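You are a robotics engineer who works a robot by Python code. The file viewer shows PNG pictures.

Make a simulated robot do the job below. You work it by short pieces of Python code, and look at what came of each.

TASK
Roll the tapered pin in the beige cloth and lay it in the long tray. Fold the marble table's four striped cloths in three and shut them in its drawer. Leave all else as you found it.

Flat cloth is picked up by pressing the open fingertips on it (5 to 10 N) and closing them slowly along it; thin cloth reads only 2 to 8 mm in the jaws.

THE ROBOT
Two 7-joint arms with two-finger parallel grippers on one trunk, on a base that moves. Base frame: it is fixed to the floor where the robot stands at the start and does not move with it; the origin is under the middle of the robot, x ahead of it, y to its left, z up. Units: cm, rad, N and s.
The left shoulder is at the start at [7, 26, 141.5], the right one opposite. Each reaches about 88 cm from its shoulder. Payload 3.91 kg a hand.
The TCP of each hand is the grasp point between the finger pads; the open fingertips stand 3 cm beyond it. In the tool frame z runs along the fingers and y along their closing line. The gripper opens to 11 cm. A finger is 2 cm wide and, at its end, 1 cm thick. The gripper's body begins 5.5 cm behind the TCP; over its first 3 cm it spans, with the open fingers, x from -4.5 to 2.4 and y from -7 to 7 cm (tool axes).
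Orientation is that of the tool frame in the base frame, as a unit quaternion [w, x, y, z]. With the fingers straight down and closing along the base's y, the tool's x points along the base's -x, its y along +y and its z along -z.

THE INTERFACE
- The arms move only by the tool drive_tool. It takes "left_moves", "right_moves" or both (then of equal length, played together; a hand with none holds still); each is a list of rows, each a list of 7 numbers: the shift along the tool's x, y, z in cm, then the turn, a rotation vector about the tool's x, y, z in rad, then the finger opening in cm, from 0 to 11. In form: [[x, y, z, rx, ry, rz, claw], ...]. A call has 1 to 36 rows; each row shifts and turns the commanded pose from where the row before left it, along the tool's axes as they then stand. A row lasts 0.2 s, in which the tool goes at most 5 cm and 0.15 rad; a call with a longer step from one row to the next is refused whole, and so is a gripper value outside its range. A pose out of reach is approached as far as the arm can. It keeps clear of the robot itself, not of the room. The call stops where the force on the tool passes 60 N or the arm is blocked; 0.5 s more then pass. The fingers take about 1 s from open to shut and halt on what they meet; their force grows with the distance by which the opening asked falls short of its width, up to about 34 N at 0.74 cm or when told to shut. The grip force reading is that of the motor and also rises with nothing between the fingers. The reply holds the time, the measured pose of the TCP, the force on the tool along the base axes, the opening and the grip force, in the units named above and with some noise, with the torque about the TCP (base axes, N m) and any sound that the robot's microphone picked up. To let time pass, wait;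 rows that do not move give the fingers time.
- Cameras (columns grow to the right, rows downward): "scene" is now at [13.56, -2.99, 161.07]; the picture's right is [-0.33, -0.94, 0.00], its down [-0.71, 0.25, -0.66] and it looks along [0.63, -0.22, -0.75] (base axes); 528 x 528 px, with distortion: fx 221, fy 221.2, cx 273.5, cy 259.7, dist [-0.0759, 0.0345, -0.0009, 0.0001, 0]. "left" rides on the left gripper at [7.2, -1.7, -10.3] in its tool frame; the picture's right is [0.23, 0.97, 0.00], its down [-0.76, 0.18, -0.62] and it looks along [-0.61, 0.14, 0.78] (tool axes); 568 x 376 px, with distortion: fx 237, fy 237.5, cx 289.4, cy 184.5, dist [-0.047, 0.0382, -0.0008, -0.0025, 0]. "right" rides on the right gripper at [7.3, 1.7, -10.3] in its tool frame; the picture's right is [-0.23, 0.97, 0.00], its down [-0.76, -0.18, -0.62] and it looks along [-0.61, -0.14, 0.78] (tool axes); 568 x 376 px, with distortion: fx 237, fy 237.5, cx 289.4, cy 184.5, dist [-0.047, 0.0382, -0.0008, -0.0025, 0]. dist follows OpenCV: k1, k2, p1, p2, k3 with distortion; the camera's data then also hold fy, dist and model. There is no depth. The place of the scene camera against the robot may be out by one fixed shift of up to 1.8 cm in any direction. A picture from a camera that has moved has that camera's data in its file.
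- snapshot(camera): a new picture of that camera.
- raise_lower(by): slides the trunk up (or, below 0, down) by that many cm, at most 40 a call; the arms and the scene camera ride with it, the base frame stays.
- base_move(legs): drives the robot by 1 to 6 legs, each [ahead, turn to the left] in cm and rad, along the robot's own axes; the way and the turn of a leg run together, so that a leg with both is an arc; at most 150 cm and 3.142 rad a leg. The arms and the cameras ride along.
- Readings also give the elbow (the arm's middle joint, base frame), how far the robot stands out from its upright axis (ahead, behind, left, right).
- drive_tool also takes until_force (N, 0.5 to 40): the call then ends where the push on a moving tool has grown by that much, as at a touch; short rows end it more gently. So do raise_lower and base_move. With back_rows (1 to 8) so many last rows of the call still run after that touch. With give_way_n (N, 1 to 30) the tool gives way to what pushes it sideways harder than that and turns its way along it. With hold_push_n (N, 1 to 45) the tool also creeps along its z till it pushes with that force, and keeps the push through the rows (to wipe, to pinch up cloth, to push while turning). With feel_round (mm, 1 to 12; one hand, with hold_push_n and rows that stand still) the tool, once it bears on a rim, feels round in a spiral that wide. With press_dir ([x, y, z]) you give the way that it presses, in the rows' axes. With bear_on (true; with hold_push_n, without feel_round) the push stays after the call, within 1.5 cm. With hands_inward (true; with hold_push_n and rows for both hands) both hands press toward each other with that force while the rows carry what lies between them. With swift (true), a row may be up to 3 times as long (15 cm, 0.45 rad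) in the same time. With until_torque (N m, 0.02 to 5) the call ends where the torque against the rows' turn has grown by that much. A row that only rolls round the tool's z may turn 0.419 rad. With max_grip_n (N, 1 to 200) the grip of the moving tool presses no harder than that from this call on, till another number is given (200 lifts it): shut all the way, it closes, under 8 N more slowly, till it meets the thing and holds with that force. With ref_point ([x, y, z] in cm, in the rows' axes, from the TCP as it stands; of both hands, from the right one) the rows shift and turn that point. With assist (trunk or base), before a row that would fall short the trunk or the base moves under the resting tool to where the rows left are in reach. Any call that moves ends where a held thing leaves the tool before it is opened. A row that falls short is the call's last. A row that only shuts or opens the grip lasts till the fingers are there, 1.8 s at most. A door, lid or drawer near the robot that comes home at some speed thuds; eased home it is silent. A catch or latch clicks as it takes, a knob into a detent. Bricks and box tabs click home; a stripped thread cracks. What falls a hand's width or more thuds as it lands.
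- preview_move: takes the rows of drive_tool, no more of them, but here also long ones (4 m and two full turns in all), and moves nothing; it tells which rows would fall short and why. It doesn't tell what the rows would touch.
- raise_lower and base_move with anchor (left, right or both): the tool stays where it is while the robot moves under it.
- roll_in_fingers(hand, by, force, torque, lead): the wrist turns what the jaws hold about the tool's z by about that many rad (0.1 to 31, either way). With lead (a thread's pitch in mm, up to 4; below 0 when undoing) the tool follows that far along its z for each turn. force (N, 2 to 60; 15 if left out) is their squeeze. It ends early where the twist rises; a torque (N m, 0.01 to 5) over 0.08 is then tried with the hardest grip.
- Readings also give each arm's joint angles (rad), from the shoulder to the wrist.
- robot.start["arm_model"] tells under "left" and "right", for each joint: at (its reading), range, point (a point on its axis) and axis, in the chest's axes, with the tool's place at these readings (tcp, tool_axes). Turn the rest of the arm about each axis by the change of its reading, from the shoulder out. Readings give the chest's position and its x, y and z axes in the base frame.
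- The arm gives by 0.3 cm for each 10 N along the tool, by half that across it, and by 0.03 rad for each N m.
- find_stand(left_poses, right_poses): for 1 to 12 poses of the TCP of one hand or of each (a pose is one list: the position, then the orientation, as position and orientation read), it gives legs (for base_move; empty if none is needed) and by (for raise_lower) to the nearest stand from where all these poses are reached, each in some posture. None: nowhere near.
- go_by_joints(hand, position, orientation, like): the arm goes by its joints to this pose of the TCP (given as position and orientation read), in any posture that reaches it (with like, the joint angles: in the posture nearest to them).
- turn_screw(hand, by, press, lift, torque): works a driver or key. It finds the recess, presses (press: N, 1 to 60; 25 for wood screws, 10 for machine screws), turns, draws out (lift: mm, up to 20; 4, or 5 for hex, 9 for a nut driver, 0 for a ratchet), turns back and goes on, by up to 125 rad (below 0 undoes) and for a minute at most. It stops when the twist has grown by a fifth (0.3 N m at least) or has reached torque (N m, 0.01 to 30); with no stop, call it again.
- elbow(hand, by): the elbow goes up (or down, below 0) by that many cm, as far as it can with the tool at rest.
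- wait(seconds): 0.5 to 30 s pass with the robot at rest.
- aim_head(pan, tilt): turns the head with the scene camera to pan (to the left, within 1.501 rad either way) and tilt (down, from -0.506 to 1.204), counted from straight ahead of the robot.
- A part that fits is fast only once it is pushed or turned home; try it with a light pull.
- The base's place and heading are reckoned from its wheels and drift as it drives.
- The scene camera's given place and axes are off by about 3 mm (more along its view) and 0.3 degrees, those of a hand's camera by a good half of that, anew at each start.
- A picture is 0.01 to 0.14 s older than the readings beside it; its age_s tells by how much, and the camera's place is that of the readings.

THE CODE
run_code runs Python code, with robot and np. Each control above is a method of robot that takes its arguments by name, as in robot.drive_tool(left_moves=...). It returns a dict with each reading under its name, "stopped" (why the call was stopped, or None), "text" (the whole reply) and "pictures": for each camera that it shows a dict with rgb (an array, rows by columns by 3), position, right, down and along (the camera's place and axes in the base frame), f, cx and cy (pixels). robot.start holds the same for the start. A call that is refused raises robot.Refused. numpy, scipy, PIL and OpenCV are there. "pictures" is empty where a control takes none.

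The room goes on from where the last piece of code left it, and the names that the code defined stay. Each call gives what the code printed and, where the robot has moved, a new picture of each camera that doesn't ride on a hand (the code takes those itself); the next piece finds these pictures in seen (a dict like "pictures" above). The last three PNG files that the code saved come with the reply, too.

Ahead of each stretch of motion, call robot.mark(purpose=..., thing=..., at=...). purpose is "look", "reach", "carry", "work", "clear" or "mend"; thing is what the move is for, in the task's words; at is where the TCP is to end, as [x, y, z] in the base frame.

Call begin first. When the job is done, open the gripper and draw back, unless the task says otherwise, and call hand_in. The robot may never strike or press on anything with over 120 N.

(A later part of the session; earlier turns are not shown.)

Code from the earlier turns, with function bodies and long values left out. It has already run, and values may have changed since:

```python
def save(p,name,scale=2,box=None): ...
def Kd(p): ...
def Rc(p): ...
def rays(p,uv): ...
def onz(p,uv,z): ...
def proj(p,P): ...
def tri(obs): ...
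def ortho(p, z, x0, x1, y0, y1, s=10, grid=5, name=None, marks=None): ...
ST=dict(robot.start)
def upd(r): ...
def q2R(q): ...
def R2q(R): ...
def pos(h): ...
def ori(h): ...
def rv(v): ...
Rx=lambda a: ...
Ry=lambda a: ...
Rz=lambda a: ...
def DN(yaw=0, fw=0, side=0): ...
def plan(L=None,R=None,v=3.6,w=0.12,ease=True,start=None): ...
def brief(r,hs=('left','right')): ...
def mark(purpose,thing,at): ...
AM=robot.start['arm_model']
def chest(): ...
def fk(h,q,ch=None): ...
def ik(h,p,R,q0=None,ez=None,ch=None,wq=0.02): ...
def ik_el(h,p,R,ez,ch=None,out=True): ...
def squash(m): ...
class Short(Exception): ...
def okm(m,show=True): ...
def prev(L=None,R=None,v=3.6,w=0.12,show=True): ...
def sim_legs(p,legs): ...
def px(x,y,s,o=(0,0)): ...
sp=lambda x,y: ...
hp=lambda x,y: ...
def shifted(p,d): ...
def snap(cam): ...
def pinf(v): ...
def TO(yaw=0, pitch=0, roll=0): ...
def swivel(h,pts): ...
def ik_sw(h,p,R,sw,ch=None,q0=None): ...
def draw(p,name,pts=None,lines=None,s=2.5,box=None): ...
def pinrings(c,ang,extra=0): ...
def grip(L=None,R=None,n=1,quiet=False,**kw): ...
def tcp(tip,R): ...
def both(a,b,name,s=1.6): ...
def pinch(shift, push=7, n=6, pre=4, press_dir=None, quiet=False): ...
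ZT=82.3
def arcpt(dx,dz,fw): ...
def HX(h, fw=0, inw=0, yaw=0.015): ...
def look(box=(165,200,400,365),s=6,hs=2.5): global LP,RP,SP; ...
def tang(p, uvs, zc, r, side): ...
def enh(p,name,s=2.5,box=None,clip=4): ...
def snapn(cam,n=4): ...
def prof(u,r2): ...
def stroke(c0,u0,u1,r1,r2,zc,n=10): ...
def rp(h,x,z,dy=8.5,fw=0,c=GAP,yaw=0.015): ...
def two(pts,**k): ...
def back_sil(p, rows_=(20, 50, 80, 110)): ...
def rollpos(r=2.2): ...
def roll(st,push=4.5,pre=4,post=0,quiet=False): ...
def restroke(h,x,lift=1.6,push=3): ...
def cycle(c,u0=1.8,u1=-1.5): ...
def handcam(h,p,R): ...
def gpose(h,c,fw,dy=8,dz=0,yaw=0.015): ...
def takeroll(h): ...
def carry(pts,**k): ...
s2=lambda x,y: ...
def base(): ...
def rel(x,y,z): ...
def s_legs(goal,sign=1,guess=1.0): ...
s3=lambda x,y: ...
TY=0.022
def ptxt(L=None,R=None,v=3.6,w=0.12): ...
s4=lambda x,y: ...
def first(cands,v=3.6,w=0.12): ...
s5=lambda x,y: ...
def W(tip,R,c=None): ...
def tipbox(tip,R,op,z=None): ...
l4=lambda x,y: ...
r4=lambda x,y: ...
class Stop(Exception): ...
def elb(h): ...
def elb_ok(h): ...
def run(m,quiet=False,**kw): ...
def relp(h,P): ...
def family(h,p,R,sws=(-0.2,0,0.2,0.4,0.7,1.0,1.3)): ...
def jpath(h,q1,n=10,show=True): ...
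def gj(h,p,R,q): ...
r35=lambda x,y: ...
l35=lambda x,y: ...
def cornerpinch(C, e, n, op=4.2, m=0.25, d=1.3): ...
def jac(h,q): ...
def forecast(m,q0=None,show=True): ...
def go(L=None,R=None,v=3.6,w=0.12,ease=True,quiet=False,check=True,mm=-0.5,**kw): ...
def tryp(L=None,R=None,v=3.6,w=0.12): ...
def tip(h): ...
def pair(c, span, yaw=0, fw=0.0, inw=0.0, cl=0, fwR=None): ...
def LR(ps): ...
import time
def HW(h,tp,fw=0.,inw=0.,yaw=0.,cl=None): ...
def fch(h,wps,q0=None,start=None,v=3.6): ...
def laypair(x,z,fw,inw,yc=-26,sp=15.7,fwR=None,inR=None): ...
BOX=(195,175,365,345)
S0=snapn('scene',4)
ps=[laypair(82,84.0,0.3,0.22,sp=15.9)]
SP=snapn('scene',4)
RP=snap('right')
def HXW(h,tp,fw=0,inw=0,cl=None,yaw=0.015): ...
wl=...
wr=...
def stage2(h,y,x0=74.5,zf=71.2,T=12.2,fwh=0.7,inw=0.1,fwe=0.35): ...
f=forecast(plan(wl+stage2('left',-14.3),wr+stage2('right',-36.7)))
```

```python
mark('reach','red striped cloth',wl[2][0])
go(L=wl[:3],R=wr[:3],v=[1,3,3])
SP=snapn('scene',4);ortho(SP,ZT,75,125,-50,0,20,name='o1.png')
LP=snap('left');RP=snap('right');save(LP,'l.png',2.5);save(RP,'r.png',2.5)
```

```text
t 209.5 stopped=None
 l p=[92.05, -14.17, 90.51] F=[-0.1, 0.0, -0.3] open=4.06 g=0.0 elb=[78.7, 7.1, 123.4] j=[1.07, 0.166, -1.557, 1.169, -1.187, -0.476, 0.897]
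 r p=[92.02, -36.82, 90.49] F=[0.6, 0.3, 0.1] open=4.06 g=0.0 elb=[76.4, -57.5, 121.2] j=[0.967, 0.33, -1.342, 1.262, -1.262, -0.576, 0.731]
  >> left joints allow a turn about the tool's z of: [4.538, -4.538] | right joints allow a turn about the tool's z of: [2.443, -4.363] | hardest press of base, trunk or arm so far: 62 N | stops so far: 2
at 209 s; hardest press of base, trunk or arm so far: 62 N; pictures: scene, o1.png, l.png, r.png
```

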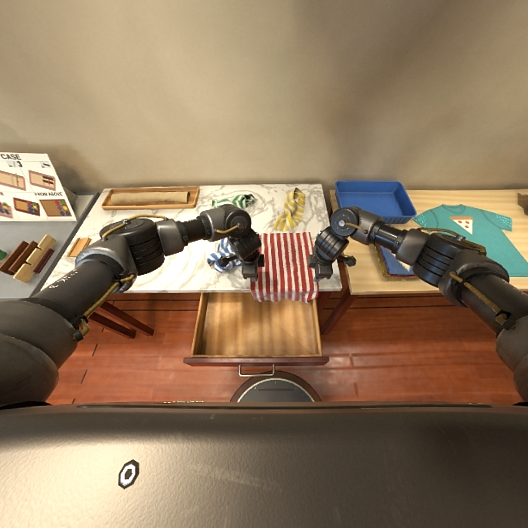

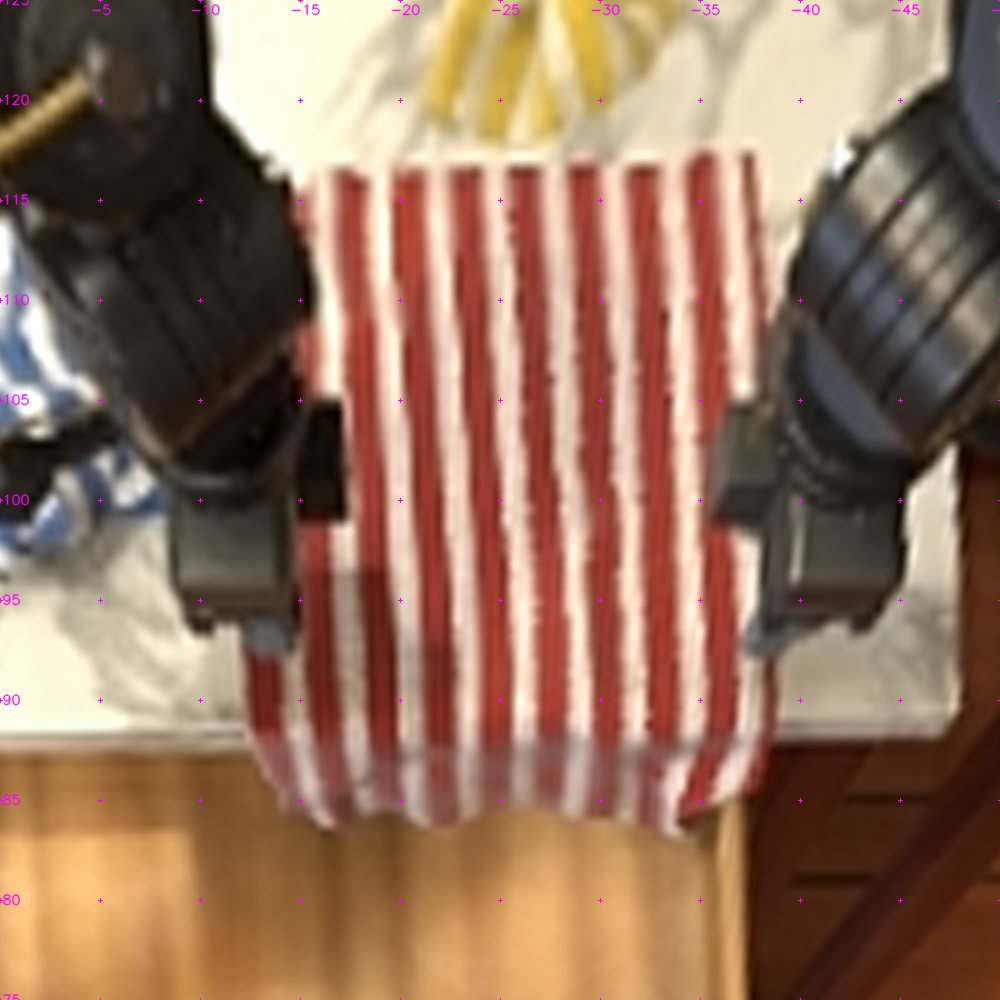

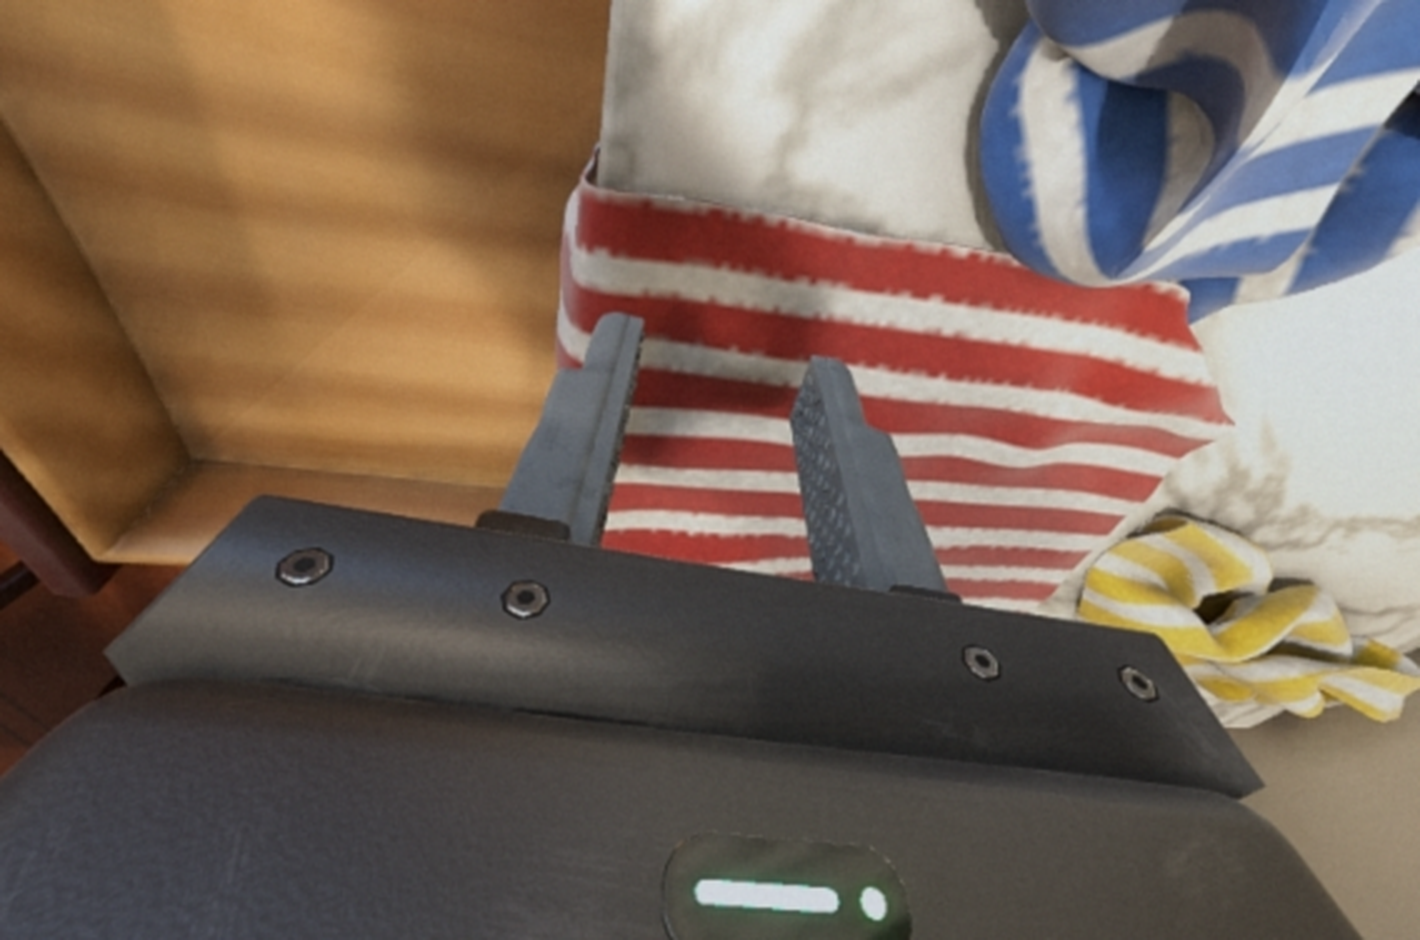

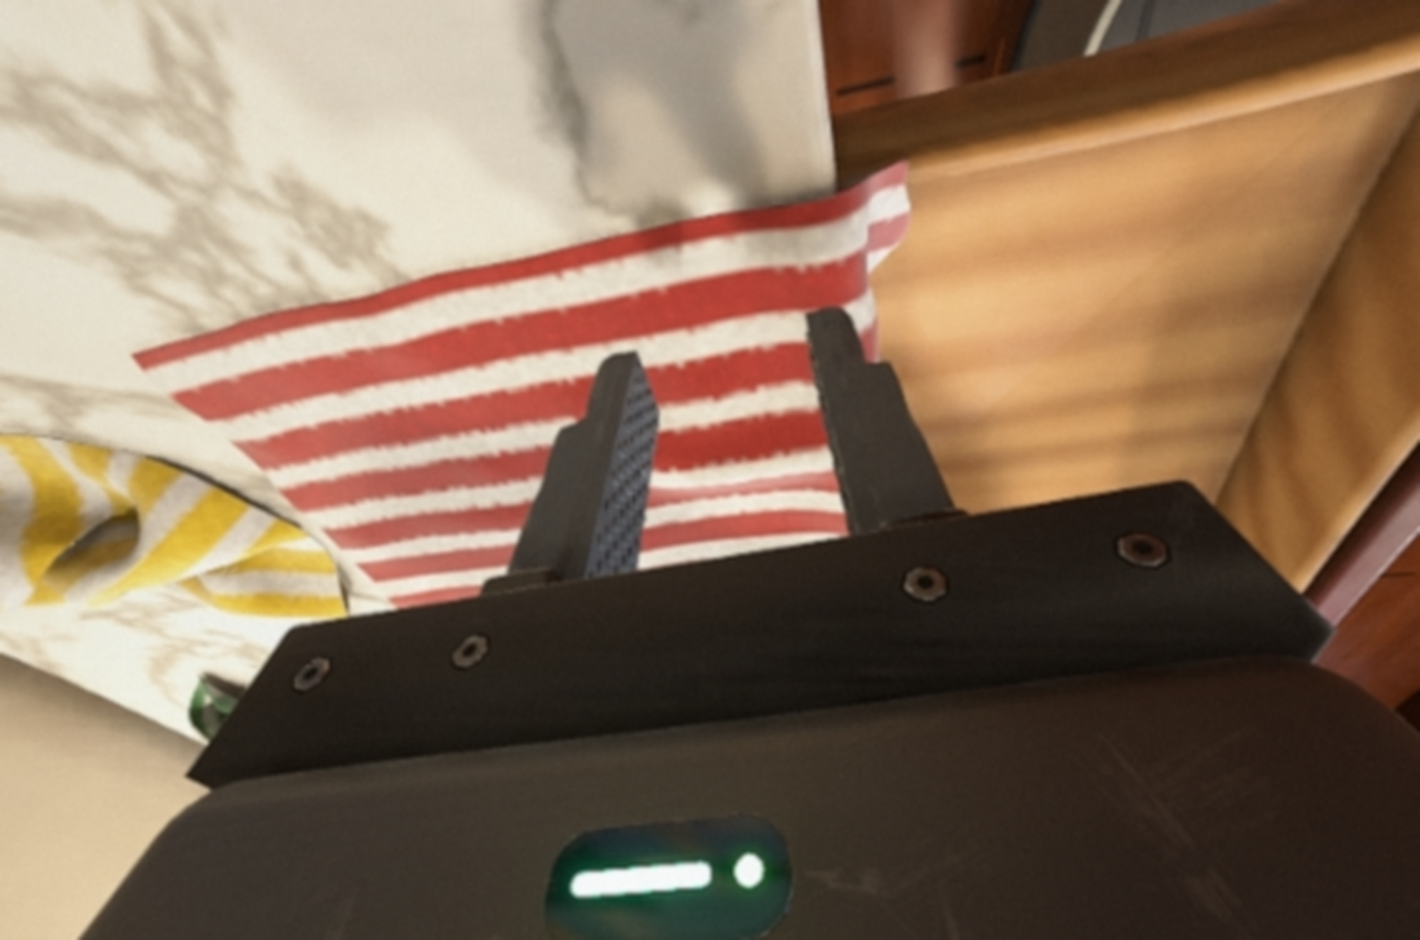

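```python
LP=snapn('left',3);RP=snapn('right',3)
ortho(LP,ZT+.1,82,122,-30,-5,30,grid=2.5,name='l.png');ortho(RP,ZT+.1,82,122,-47,-22,30,grid=2.5,name='r.png')
print(onz(RP,[hp(133,355),hp(835,190),hp(822,10),hp(650,227)],ZT+.1).round(2))
print(onz(LP,[hp(1233,425),hp(1188,292),hp(600,186),hp(610,10),hp(750,208)],ZT+.1).round(2))
# near corners by two views
print(tri([(RP,hp(908,162)),(SP,proj(SP,np.array([[85.3,-38.3,ZT]]))[0])]))
save(SP,'s.png',14,(235,265,335,320))
```

```text
[[116.61 -37.31  82.4 ]
 [ 89.12 -38.66  82.4 ]
 [ 89.05 -42.86  82.4 ]
 [ 94.73 -38.56  82.4 ]]
[[116.87 -16.45  82.4 ]
 [109.57 -11.49  82.4 ]
 [ 88.82 -12.36  82.4 ]
 [ 88.64  -8.26  82.4 ]
 [ 93.21 -12.06  82.4 ]]
(array([ 86.54, -38.57,  79.97]), [array([ 2.9, -4.1]), array([-0.7, -0.6])])
at 209 s; hardest press of base, trunk or arm so far: 62 N; pictures: l.png, r.png, s.png
```

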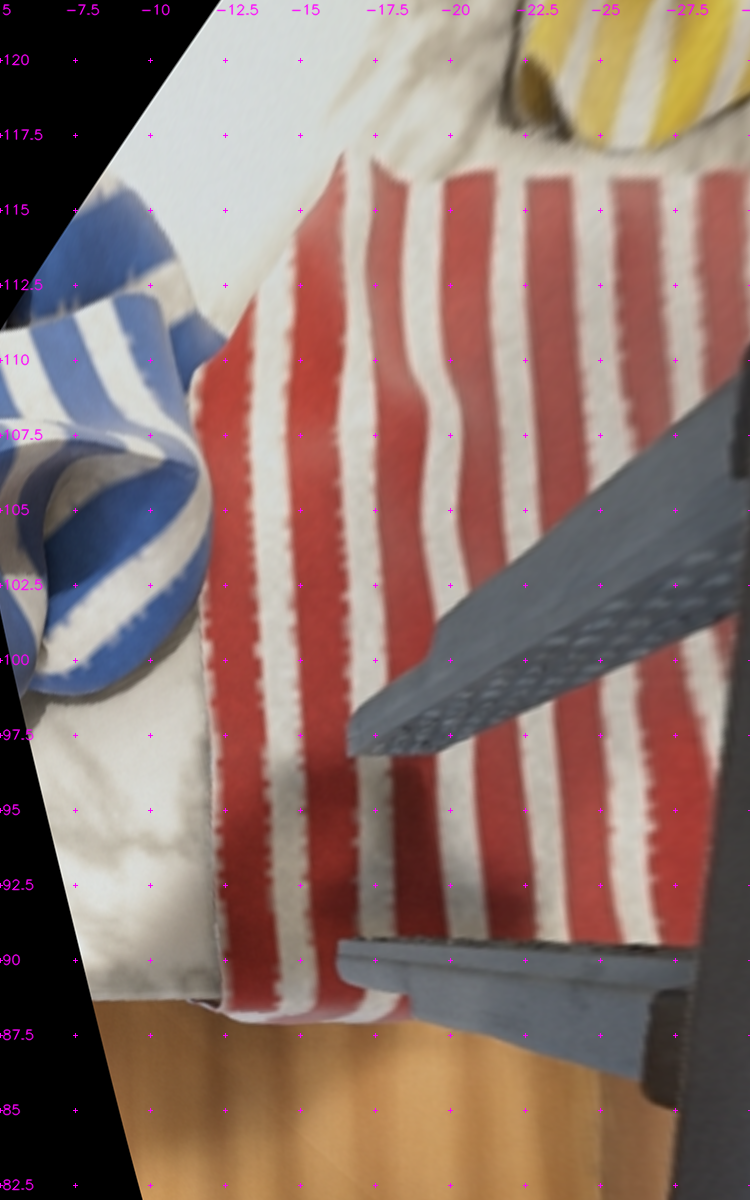

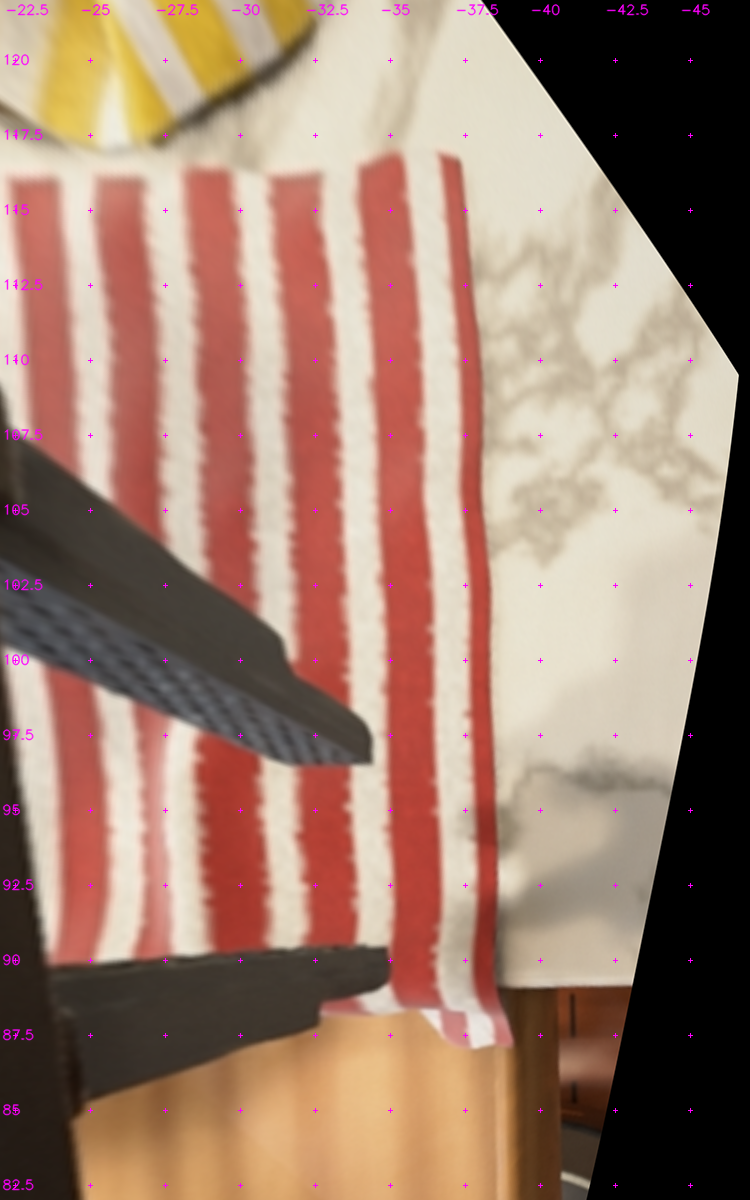

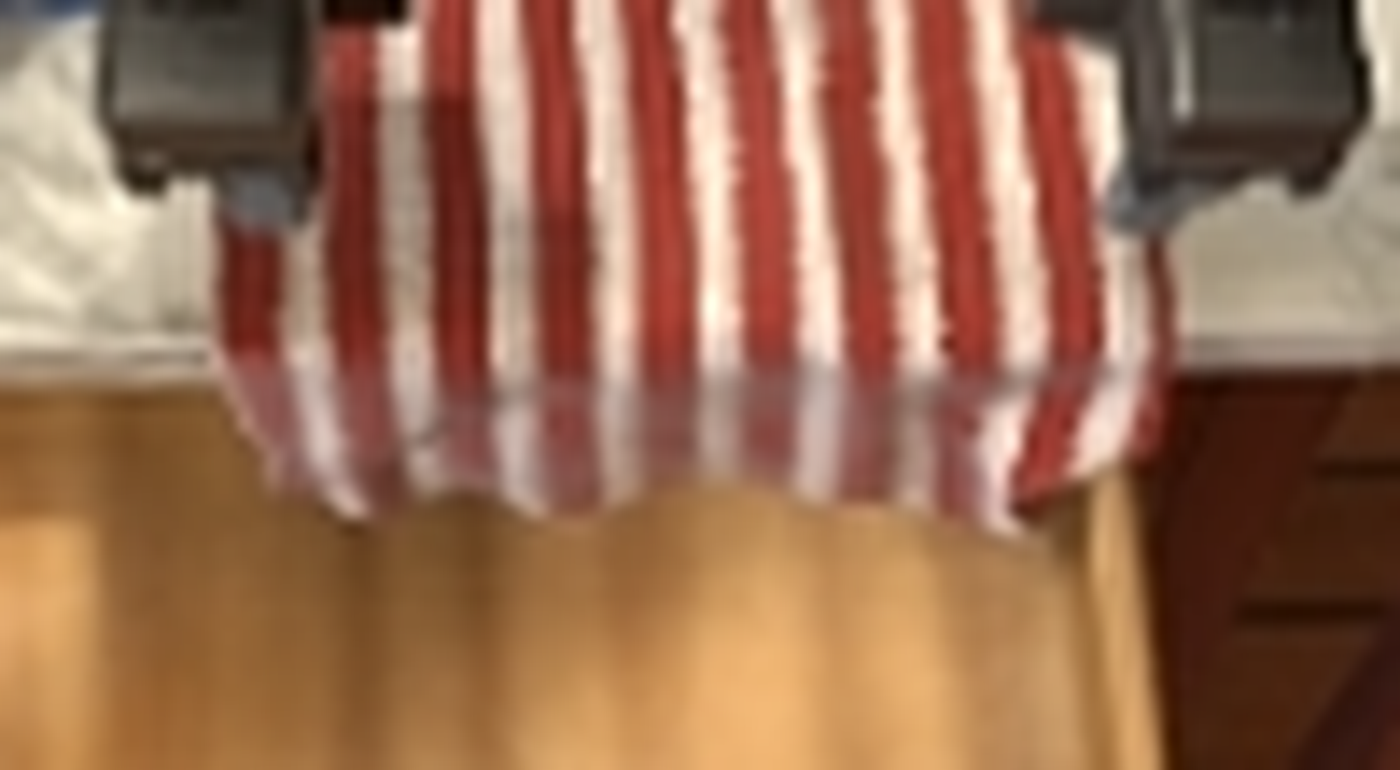

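```python
def score(h,wps,q0=None,start=None,v=3.6):
    f=fch(h,wps,q0,start,v);rg=np.array(AM[h]['range']);Q=f['Q']
    lim=np.minimum(Q-rg[:,0],rg[:,1]-Q).min()
    trav=np.abs(np.diff(Q,axis=0)).sum()
    sing=np.abs(Q[:,5]+1.57).min()
    return min(f['marg'],7)-20*f['err']+12*min(lim,0.18)-0.25*trav+4*min(sing,0.3),f,lim
def optim(h,mk,x0,lo,hi,wn=1.0,n=120,q0=None,start=None,seed=0,pen=None):
    rs=np.random.RandomState(seed);x0=np.array(x0,float);lo=np.array(lo,float);hi=np.array(hi,float)
    def J(x): return score(h,mk(x),q0,start)[0]-np.sum(wn*np.abs(x-x0))-(pen(x) if pen else 0)
    best=x0.copy();jb=J(best)
    for i in range(n):
        sg=(hi-lo)*(0.3 if i<n*.4 else 0.1)
        x=np.clip(best+sg*rs.randn(len(x0))*(rs.rand(len(x0))<0.5),lo,hi);j=J(x)
        if j>jb: best,jb=x,j
    s,f,lim=score(h,mk(best),q0,start)
    print(h,'x',best.round(2),'J %.1f marg %.1f err %.2f lim %.2f'%(jb,f['marg'],f['err'],lim))
    return best,f
PL=np.array([91.4,-13.5,ZT]);PR=np.array([92.3,-37.25,ZT]);YW=0.04
ZF=70.9
def mk2(h,P,x0=75.0,yc=-21.7,sp=23.75,zf=ZF):
    sg=1 if h=='left' else -1;y=yc+sg*sp/2;dx=-sg*sp/2*TY
    def mk(x):
        return [HXW(h,P,0,0,4.2,YW),HXW(h,P+[-1,0,6],x[0],x[1],0,YW),HXW(h,[83+dx,y-sg*0*0-1,95],x[2],x[3],0,TY),HXW(h,[x0+.5+dx,y,zf+24.5],x[4],x[5],0,TY),
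                HXW(h,[x0+11.3+dx,y,zf+12.3],x[6],x[7],0,TY),HXW(h,[x0+.4+dx,y,zf+.9],x[8],x[9],0,TY)]
    return mk
t0=time.time()
X2={}
for h,P in (('left',PL),('right',PR)):
    X2[h],f=optim(h,mk2(h,P),[.2,0,.6,.1,.7,.1,.5,.05,.4,0],[0,0,0,0,0,0,0,0,0.2,0],[.5,.3,1.1,.5,1.2,.5,.9,.4,.5,.12],wn=np.array([1,3,1,3,1,3,1,3,2,6]))
    print(f['Q'][::3].round(2));print(f['E'][::3].round(0).tolist())
print(time.time()-t0)
```

```text
left x [0.34 0.01 0.56 0.27 0.45 0.34 0.44 0.26 0.39 0.  ] J 5.9 marg 7.9 err 0.00 lim 0.24
[[ 1.05  0.13 -1.58  1.07 -1.16 -0.44  0.84]
 [ 1.02  0.2  -1.61  1.29 -1.13 -0.66  0.99]
 [ 1.01  0.46 -1.63  1.91 -1.02 -0.99  1.1 ]
 [ 0.9   0.69 -1.71  2.28 -0.7  -1.12  0.88]
 [ 0.86  0.64 -1.68  1.96 -0.52 -0.92  0.64]
 [ 0.8   0.5  -1.73  1.59 -0.38 -0.82  0.49]
 [ 0.65  0.38 -1.84  1.47 -0.27 -1.01  0.5 ]]
[[39.0, 28.0, 122.0], [39.0, 30.0, 122.0], [36.0, 40.0, 123.0], [31.0, 47.0, 122.0], [31.0, 46.0, 120.0], [31.0, 41.0, 117.0], [28.0, 37.0, 112.0]]
right x [0.31 0.   0.52 0.18 0.43 0.31 0.43 0.08 0.32 0.  ] J 6.8 marg 14.5 err 0.00 lim 0.25
[[ 0.96  0.29 -1.37  1.15 -1.22 -0.55  0.65]
 [ 0.93  0.37 -1.4   1.36 -1.16 -0.71  0.72]
 [ 0.88  0.52 -1.38  1.93 -1.2  -0.99  1.  ]
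 [ 0.75  0.62 -1.4   2.26 -1.13 -1.08  1.06]
 [ 0.74  0.53 -1.41  1.9  -0.91 -1.04  0.75]
 [ 0.72  0.41 -1.53  1.53 -0.62 -0.97  0.5 ]
 [ 0.61  0.36 -1.68  1.44 -0.43 -0.99  0.45]]
[[37.0, 34.0, 121.0], [36.0, 37.0, 120.0], [33.0, 43.0, 120.0], [29.0, 46.0, 118.0], [30.0, 43.0, 117.0], [30.0, 39.0, 115.0], [27.0, 37.0, 111.0]]
11.341399431228638
at 209 s; hardest press of base, trunk or arm so far: 62 N; pictures: none, as the robot has not moved
```

```python
ortho(SP,78.5,55,92,-45,12,20,name='o1.png')
mark('reach','red striped cloth',PL+[0,0,2.85])
go(L=[HXW('left',PL+[0,0,1.2],0,0,4.2,YW),HXW('left',PL+[0,0,0.2],0,0,4.2,YW)],R=[HXW('right',PR+[0,0,1.2],0,0,4.2,YW),HXW('right',PR+[0,0,0.2],0,0,4.2,YW)],v=[2,1])
LP=snap('left');RP=snap('right');save(LP,'l.png',3.5,(130,0,480,240));save(RP,'r.png',3.5,(110,0,460,240))
```

```text
t 210.8 stopped=None
 l p=[91.38, -13.52, 85.48] F=[0.1, -0.2, -0.1] open=4.06 g=0.0 elb=[77.8, 3.1, 121.6] j=[1.021, 0.061, -1.597, 0.869, -1.154, -0.375, 0.771]
 r p=[92.26, -37.24, 85.45] F=[0.8, 0.5, 0.1] open=4.06 g=0.0 elb=[76.7, -53.1, 120.2] j=[0.956, 0.213, -1.4, 0.932, -1.197, -0.475, 0.534]
  >> left joints allow a turn about the tool's z of: [4.363, -4.363] | right joints allow a turn about the tool's z of: [5.061, -4.189] | hardest press of base, trunk or arm so far: 62 N | stops so far: 2
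at 211 s; hardest press of base, trunk or arm so far: 62 N; pictures: scene, o1.png, l.png, r.png
```

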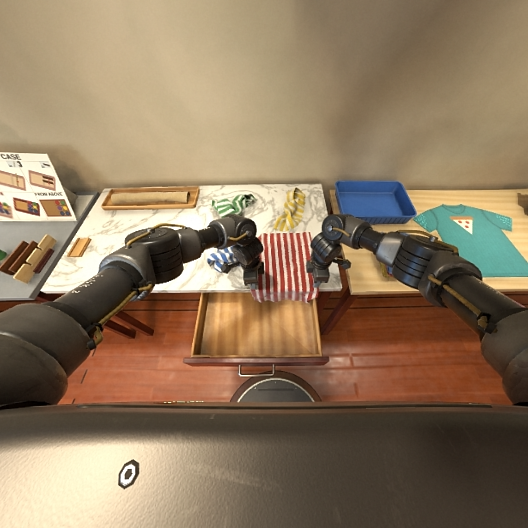

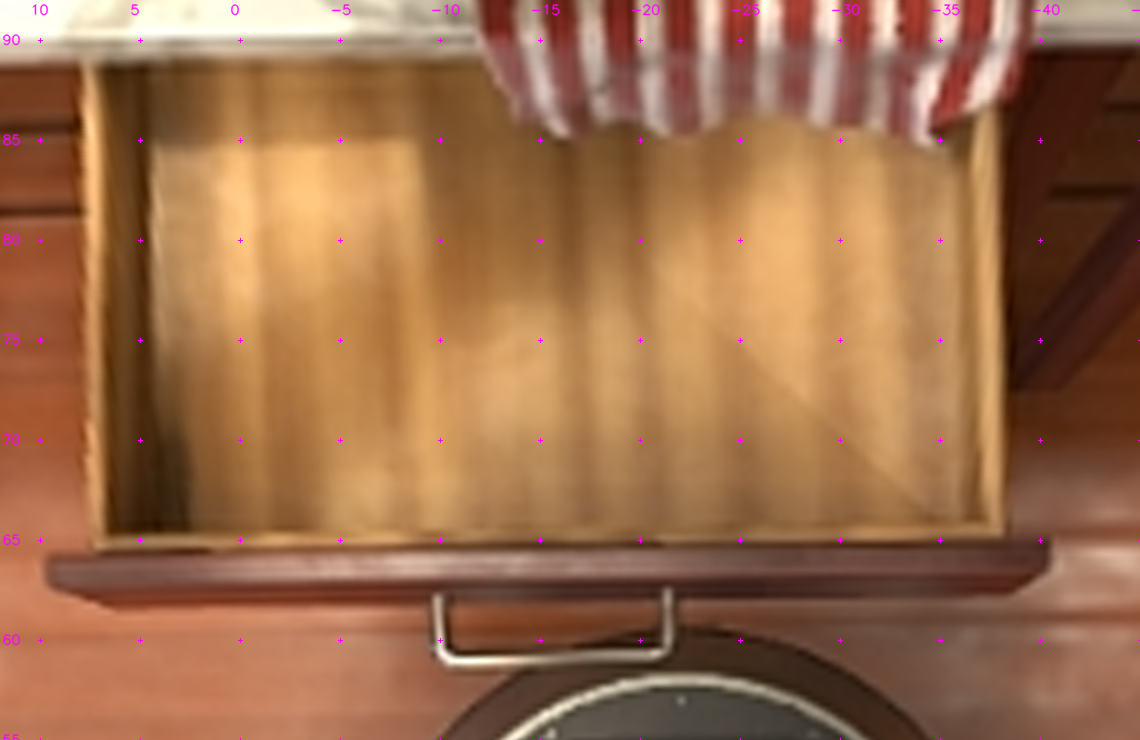

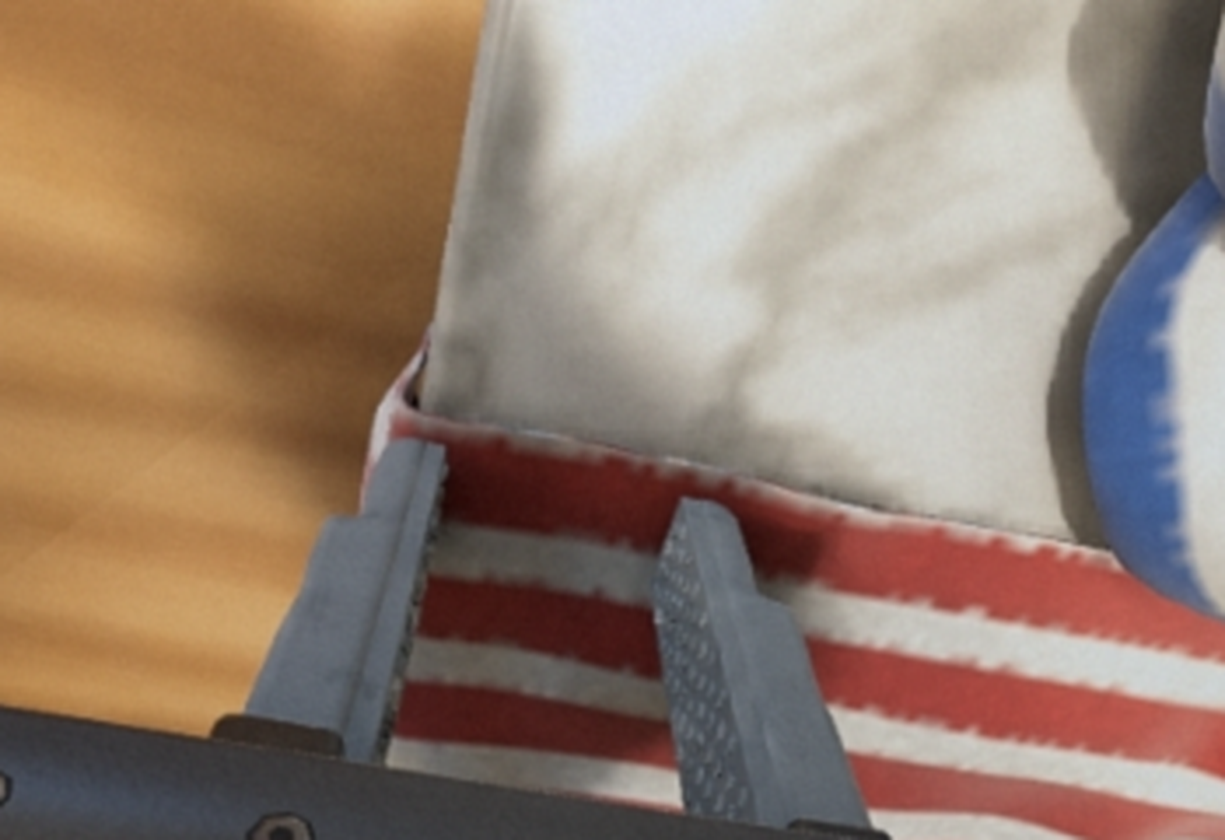

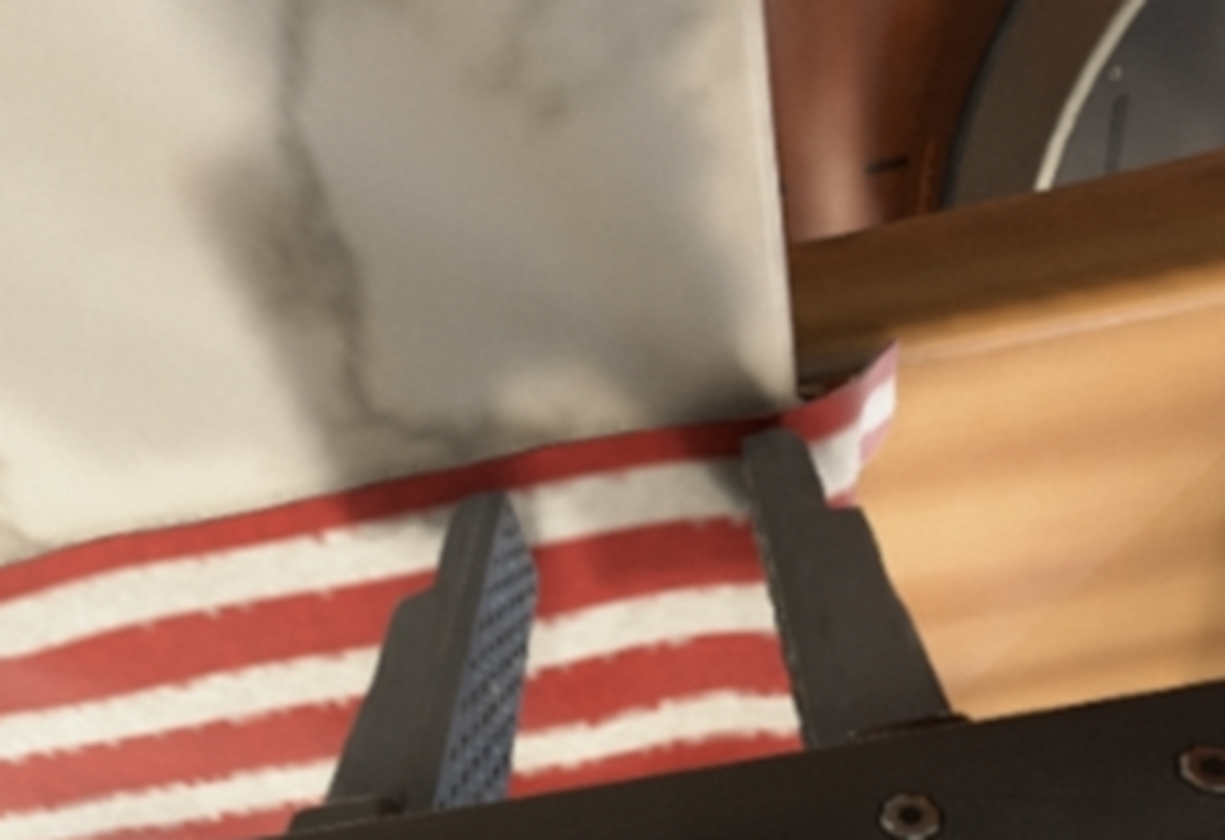

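```python
mark('work','red striped cloth',PL+[0.8,0,2.85])
pinch({'left':[0.8,0,0],'right':[0.8,0,0]},n=7,pre=3)
LP=snap('left');RP=snap('right');save(LP,'l.png',2.5);save(RP,'r.png',2.5)
```

```text
t 213.4 stopped=None
 l p=[92.0, -13.48, 85.14] F=[-2.0, -0.3, 6.8] open=0.23 g=33.8 elb=[77.8, 2.2, 121.6] j=[1.023, 0.035, -1.602, 0.792, -1.134, -0.344, 0.726]
 r p=[92.95, -37.2, 85.16] F=[-1.2, 0.4, 7.4] open=0.23 g=29.8 elb=[77.0, -52.0, 120.4] j=[0.965, 0.185, -1.407, 0.85, -1.18, -0.447, 0.487]
  >> left joints allow a turn about the tool's z of: [4.363, -4.363] | right joints allow a turn about the tool's z of: [5.061, -4.189] | hardest press of base, trunk or arm so far: 62 N | stops so far: 2
at 214 s; hardest press of base, trunk or arm so far: 62 N; pictures: scene, l.png, r.png
```

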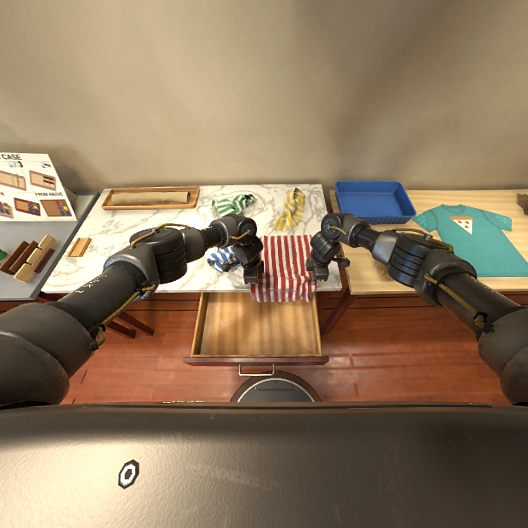

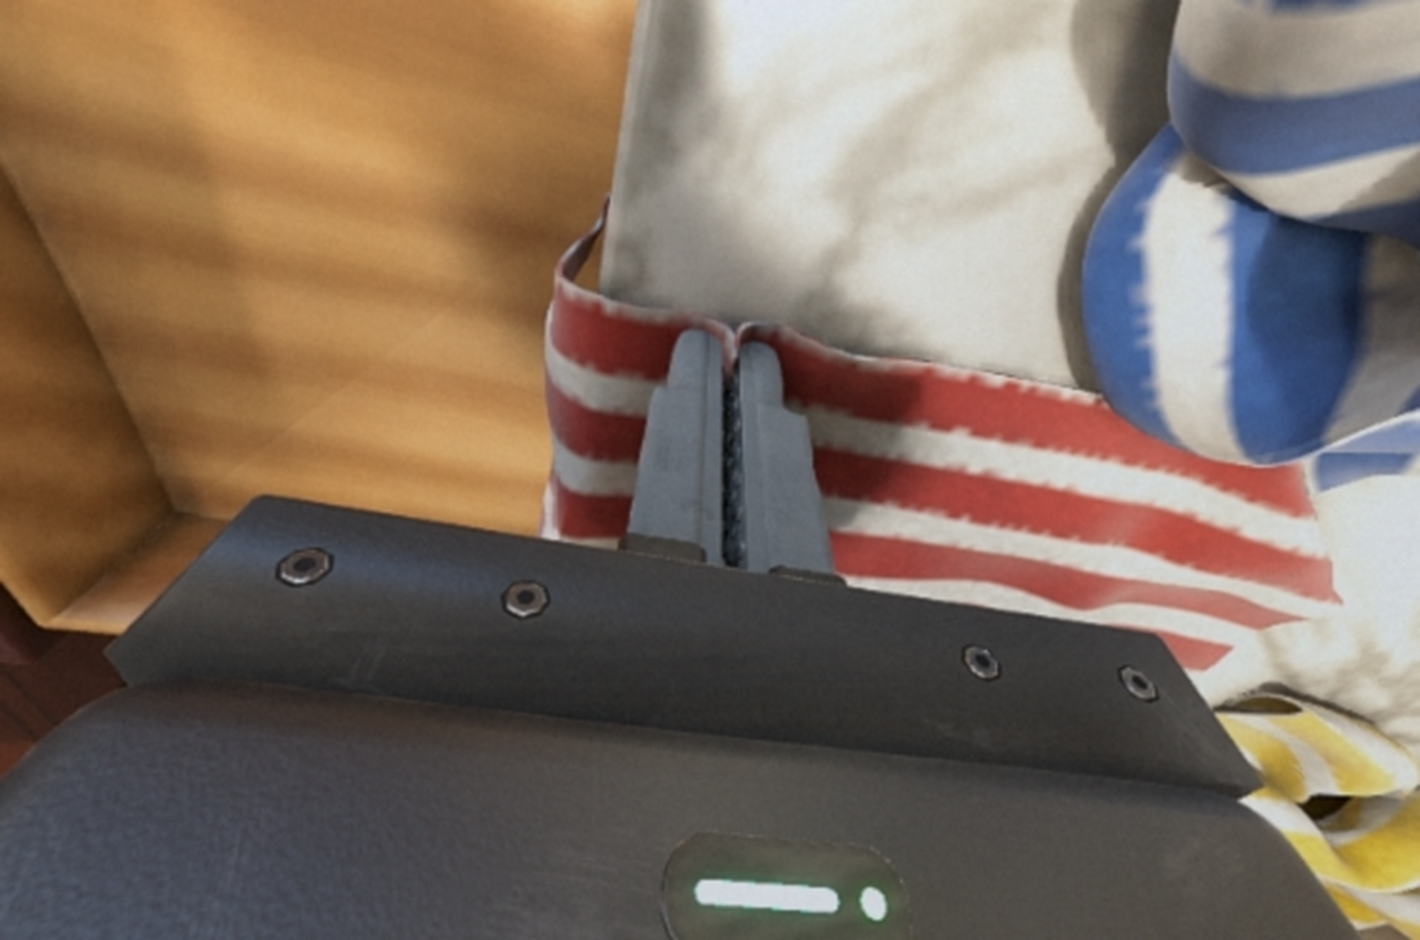

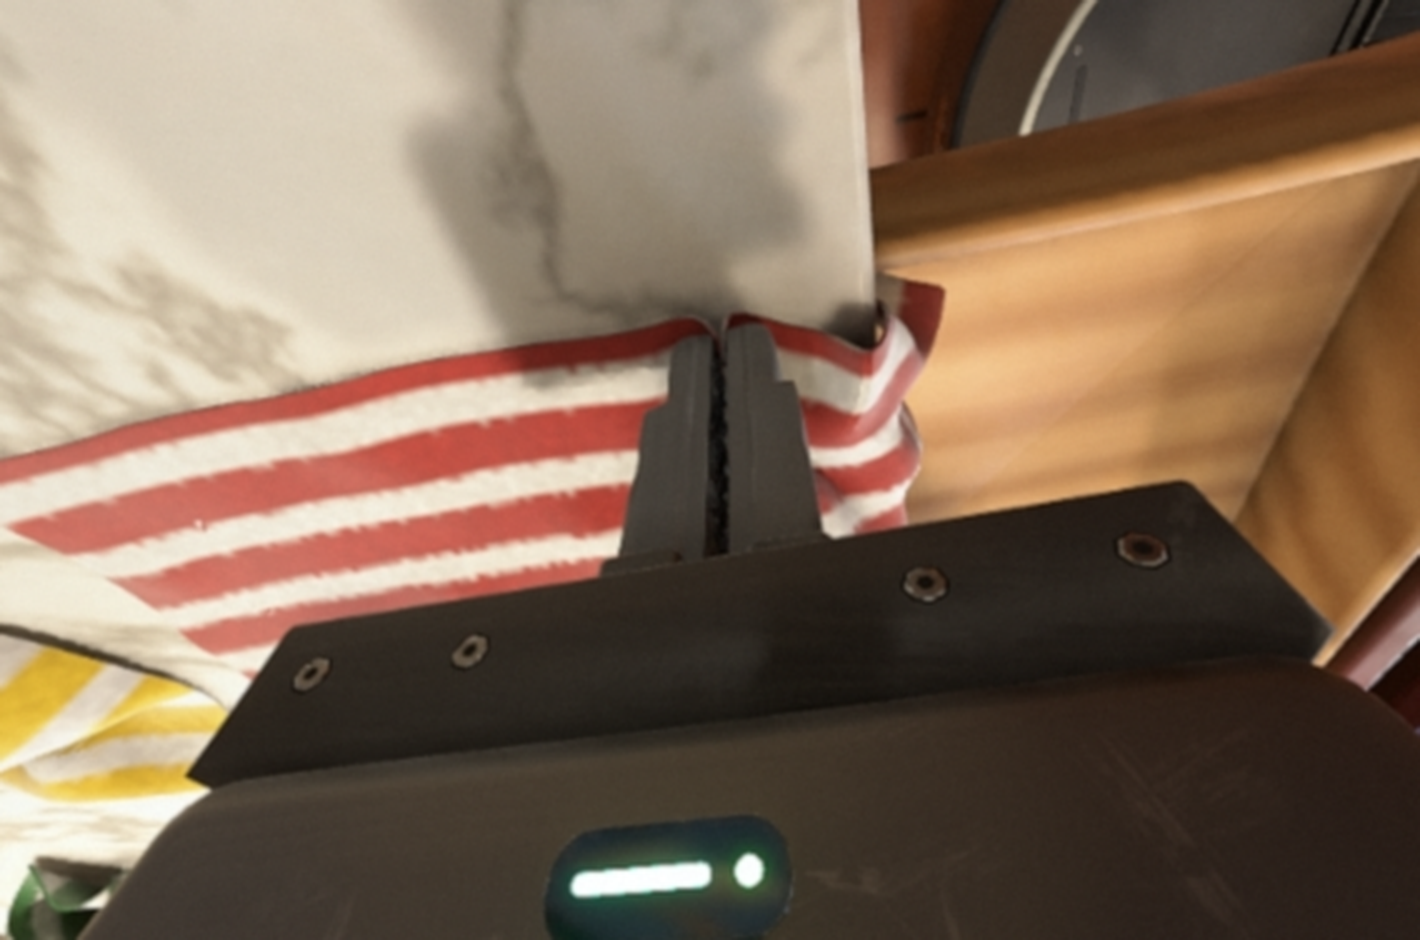

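```python
SP=snapn('scene',4);ortho(SP,ZT,75,125,-50,0,20,name='o1.png')
print(onz(RP,[hp(10,525),hp(130,578),hp(200,640)],ZT+.1).round(2),tip('right'))
print(onz(LP,[hp(1338,600),hp(1300,620),hp(1230,648)],ZT+.1).round(2),tip('left'))
save(LP,'l.png',10,(250,100,340,170));save(RP,'r.png',10,(245,100,335,170))
```

```text
[[115.15 -35.78  82.4 ]
 [113.98 -32.97  82.4 ]
 [114.41 -29.4   82.4 ]] [ 92.93 -37.17  82.16]
[[115.58 -16.64  82.4 ]
 [115.37 -17.93  82.4 ]
 [114.39 -20.08  82.4 ]] [ 92.   -13.48  82.14]
at 214 s; hardest press of base, trunk or arm so far: 62 N; pictures: o1.png, l.png, r.png
```

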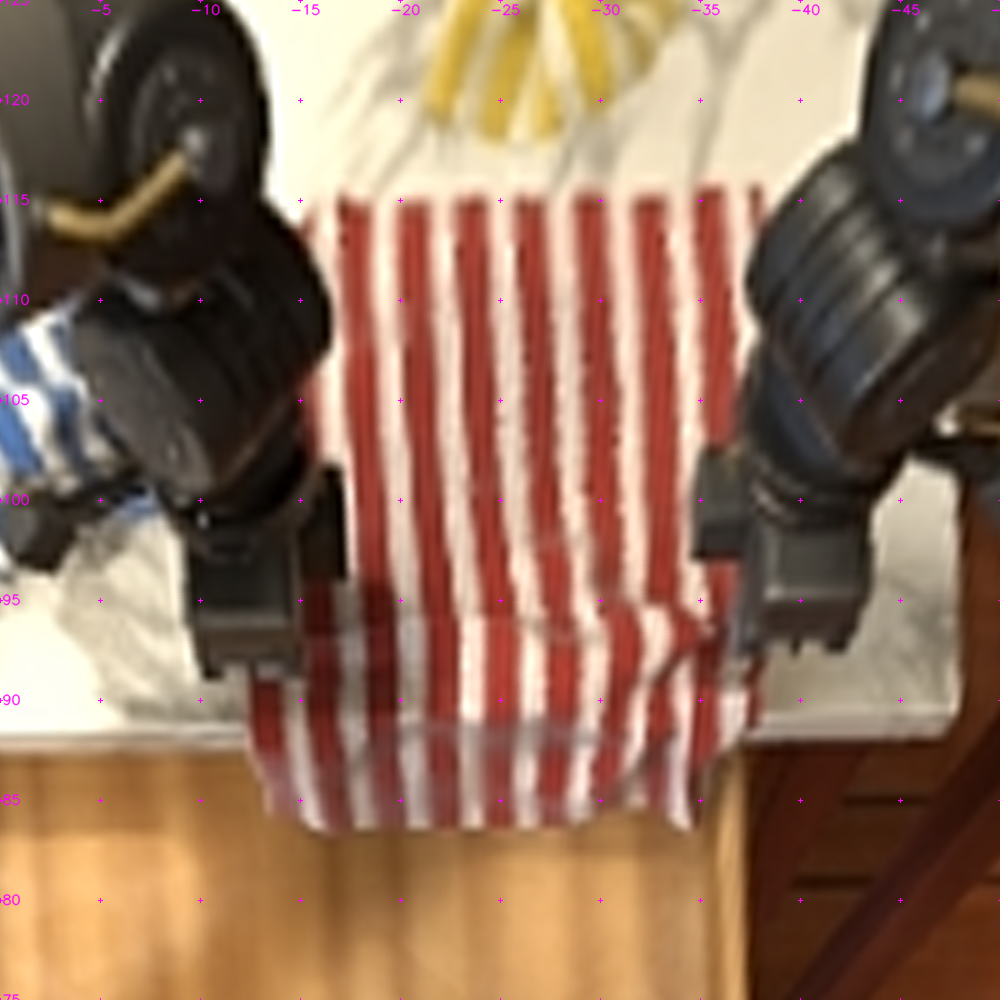

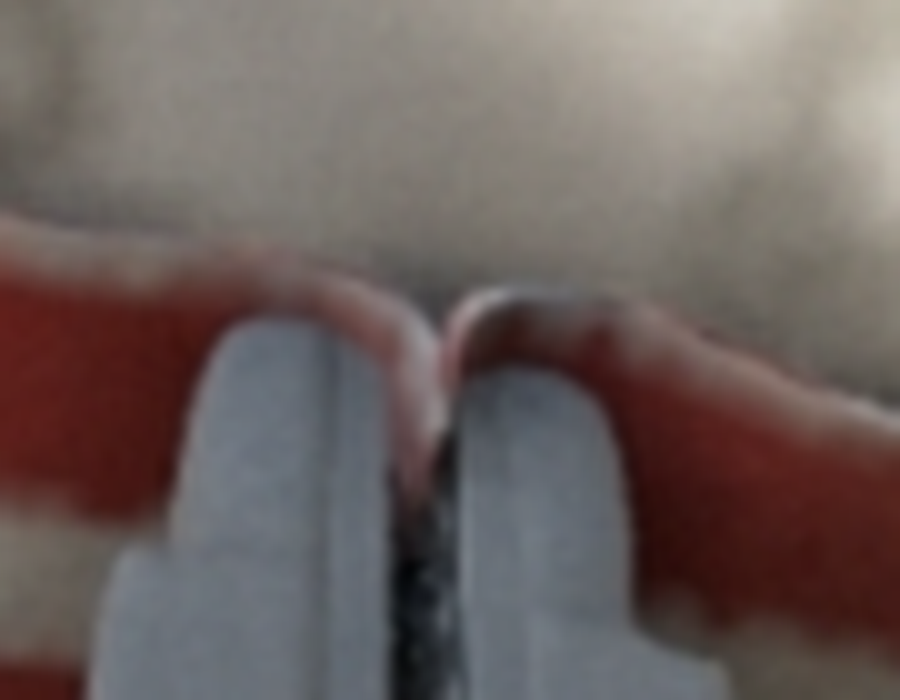

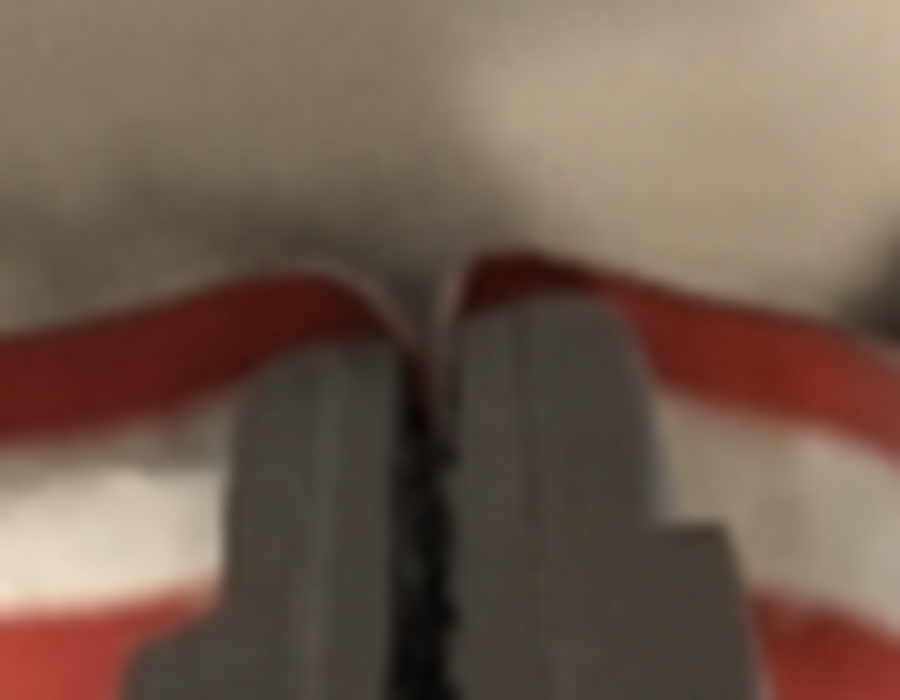

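```python
def hxp(x,z,fw,inw,yc=-21.7,sp=23.9,cl=0,yaw=None):
    yaw=TY if yaw is None else yaw
    return tuple(HXW(h,np.array([x,yc,z])+Rz(yaw)@[0,sg*sp/2,0],fw,inw,cl,yaw) for h,sg in (('left',1),('right',-1)))
ps=[hxp(91.3,88.5,.33,0.02,-25.2,23.8,yaw=.035),hxp(84,95.5,.55,.25,-22.3),hxp(76,95.8,.45,.33)]
tryp(**LR(ps),v=2.5)
mark('carry','red striped cloth',ps[-1][0][0])
go(**LR(ps),v=2.5)
look((205,235,345,385),9)
```

```text
12 every row is in reach
  fc left margin 8.8 at [ 38.72  25.84 121.82] end [ 30.52  47.1  121.83] q [ 0.9   0.68 -1.66  2.28 -0.8  -1.08  0.96] err 0.00
  fc right margin 15.4 at [ 37.41  32.37 120.38] end [ 28.46  47.37 118.7 ] q [ 0.75  0.66 -1.42  2.26 -0.98 -1.06  0.92] err 0.00
t 217.0 stopped=None
 l p=[74.59, -8.78, 98.0] F=[0.2, -0.4, -0.2] open=0.23 g=33.7 elb=[69.1, 25.6, 121.4] j=[0.876, 0.691, -1.648, 2.271, -0.773, -1.091, 0.911]
 r p=[75.07, -34.58, 97.99] F=[1.3, 1.1, -0.3] open=0.23 g=29.6 elb=[67.7, -68.9, 118.5] j=[0.749, 0.66, -1.433, 2.251, -0.972, -1.079, 0.908]
  >> left joints allow a turn about the tool's z of: [3.84, -2.094] | right joints allow a turn about the tool's z of: [2.094, -3.84] | hardest press of base, trunk or arm so far: 62 N | stops so far: 2
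at 219 s; hardest press of base, trunk or arm so far: 62 N; pictures: scene, l.png, r.png, s.png
```

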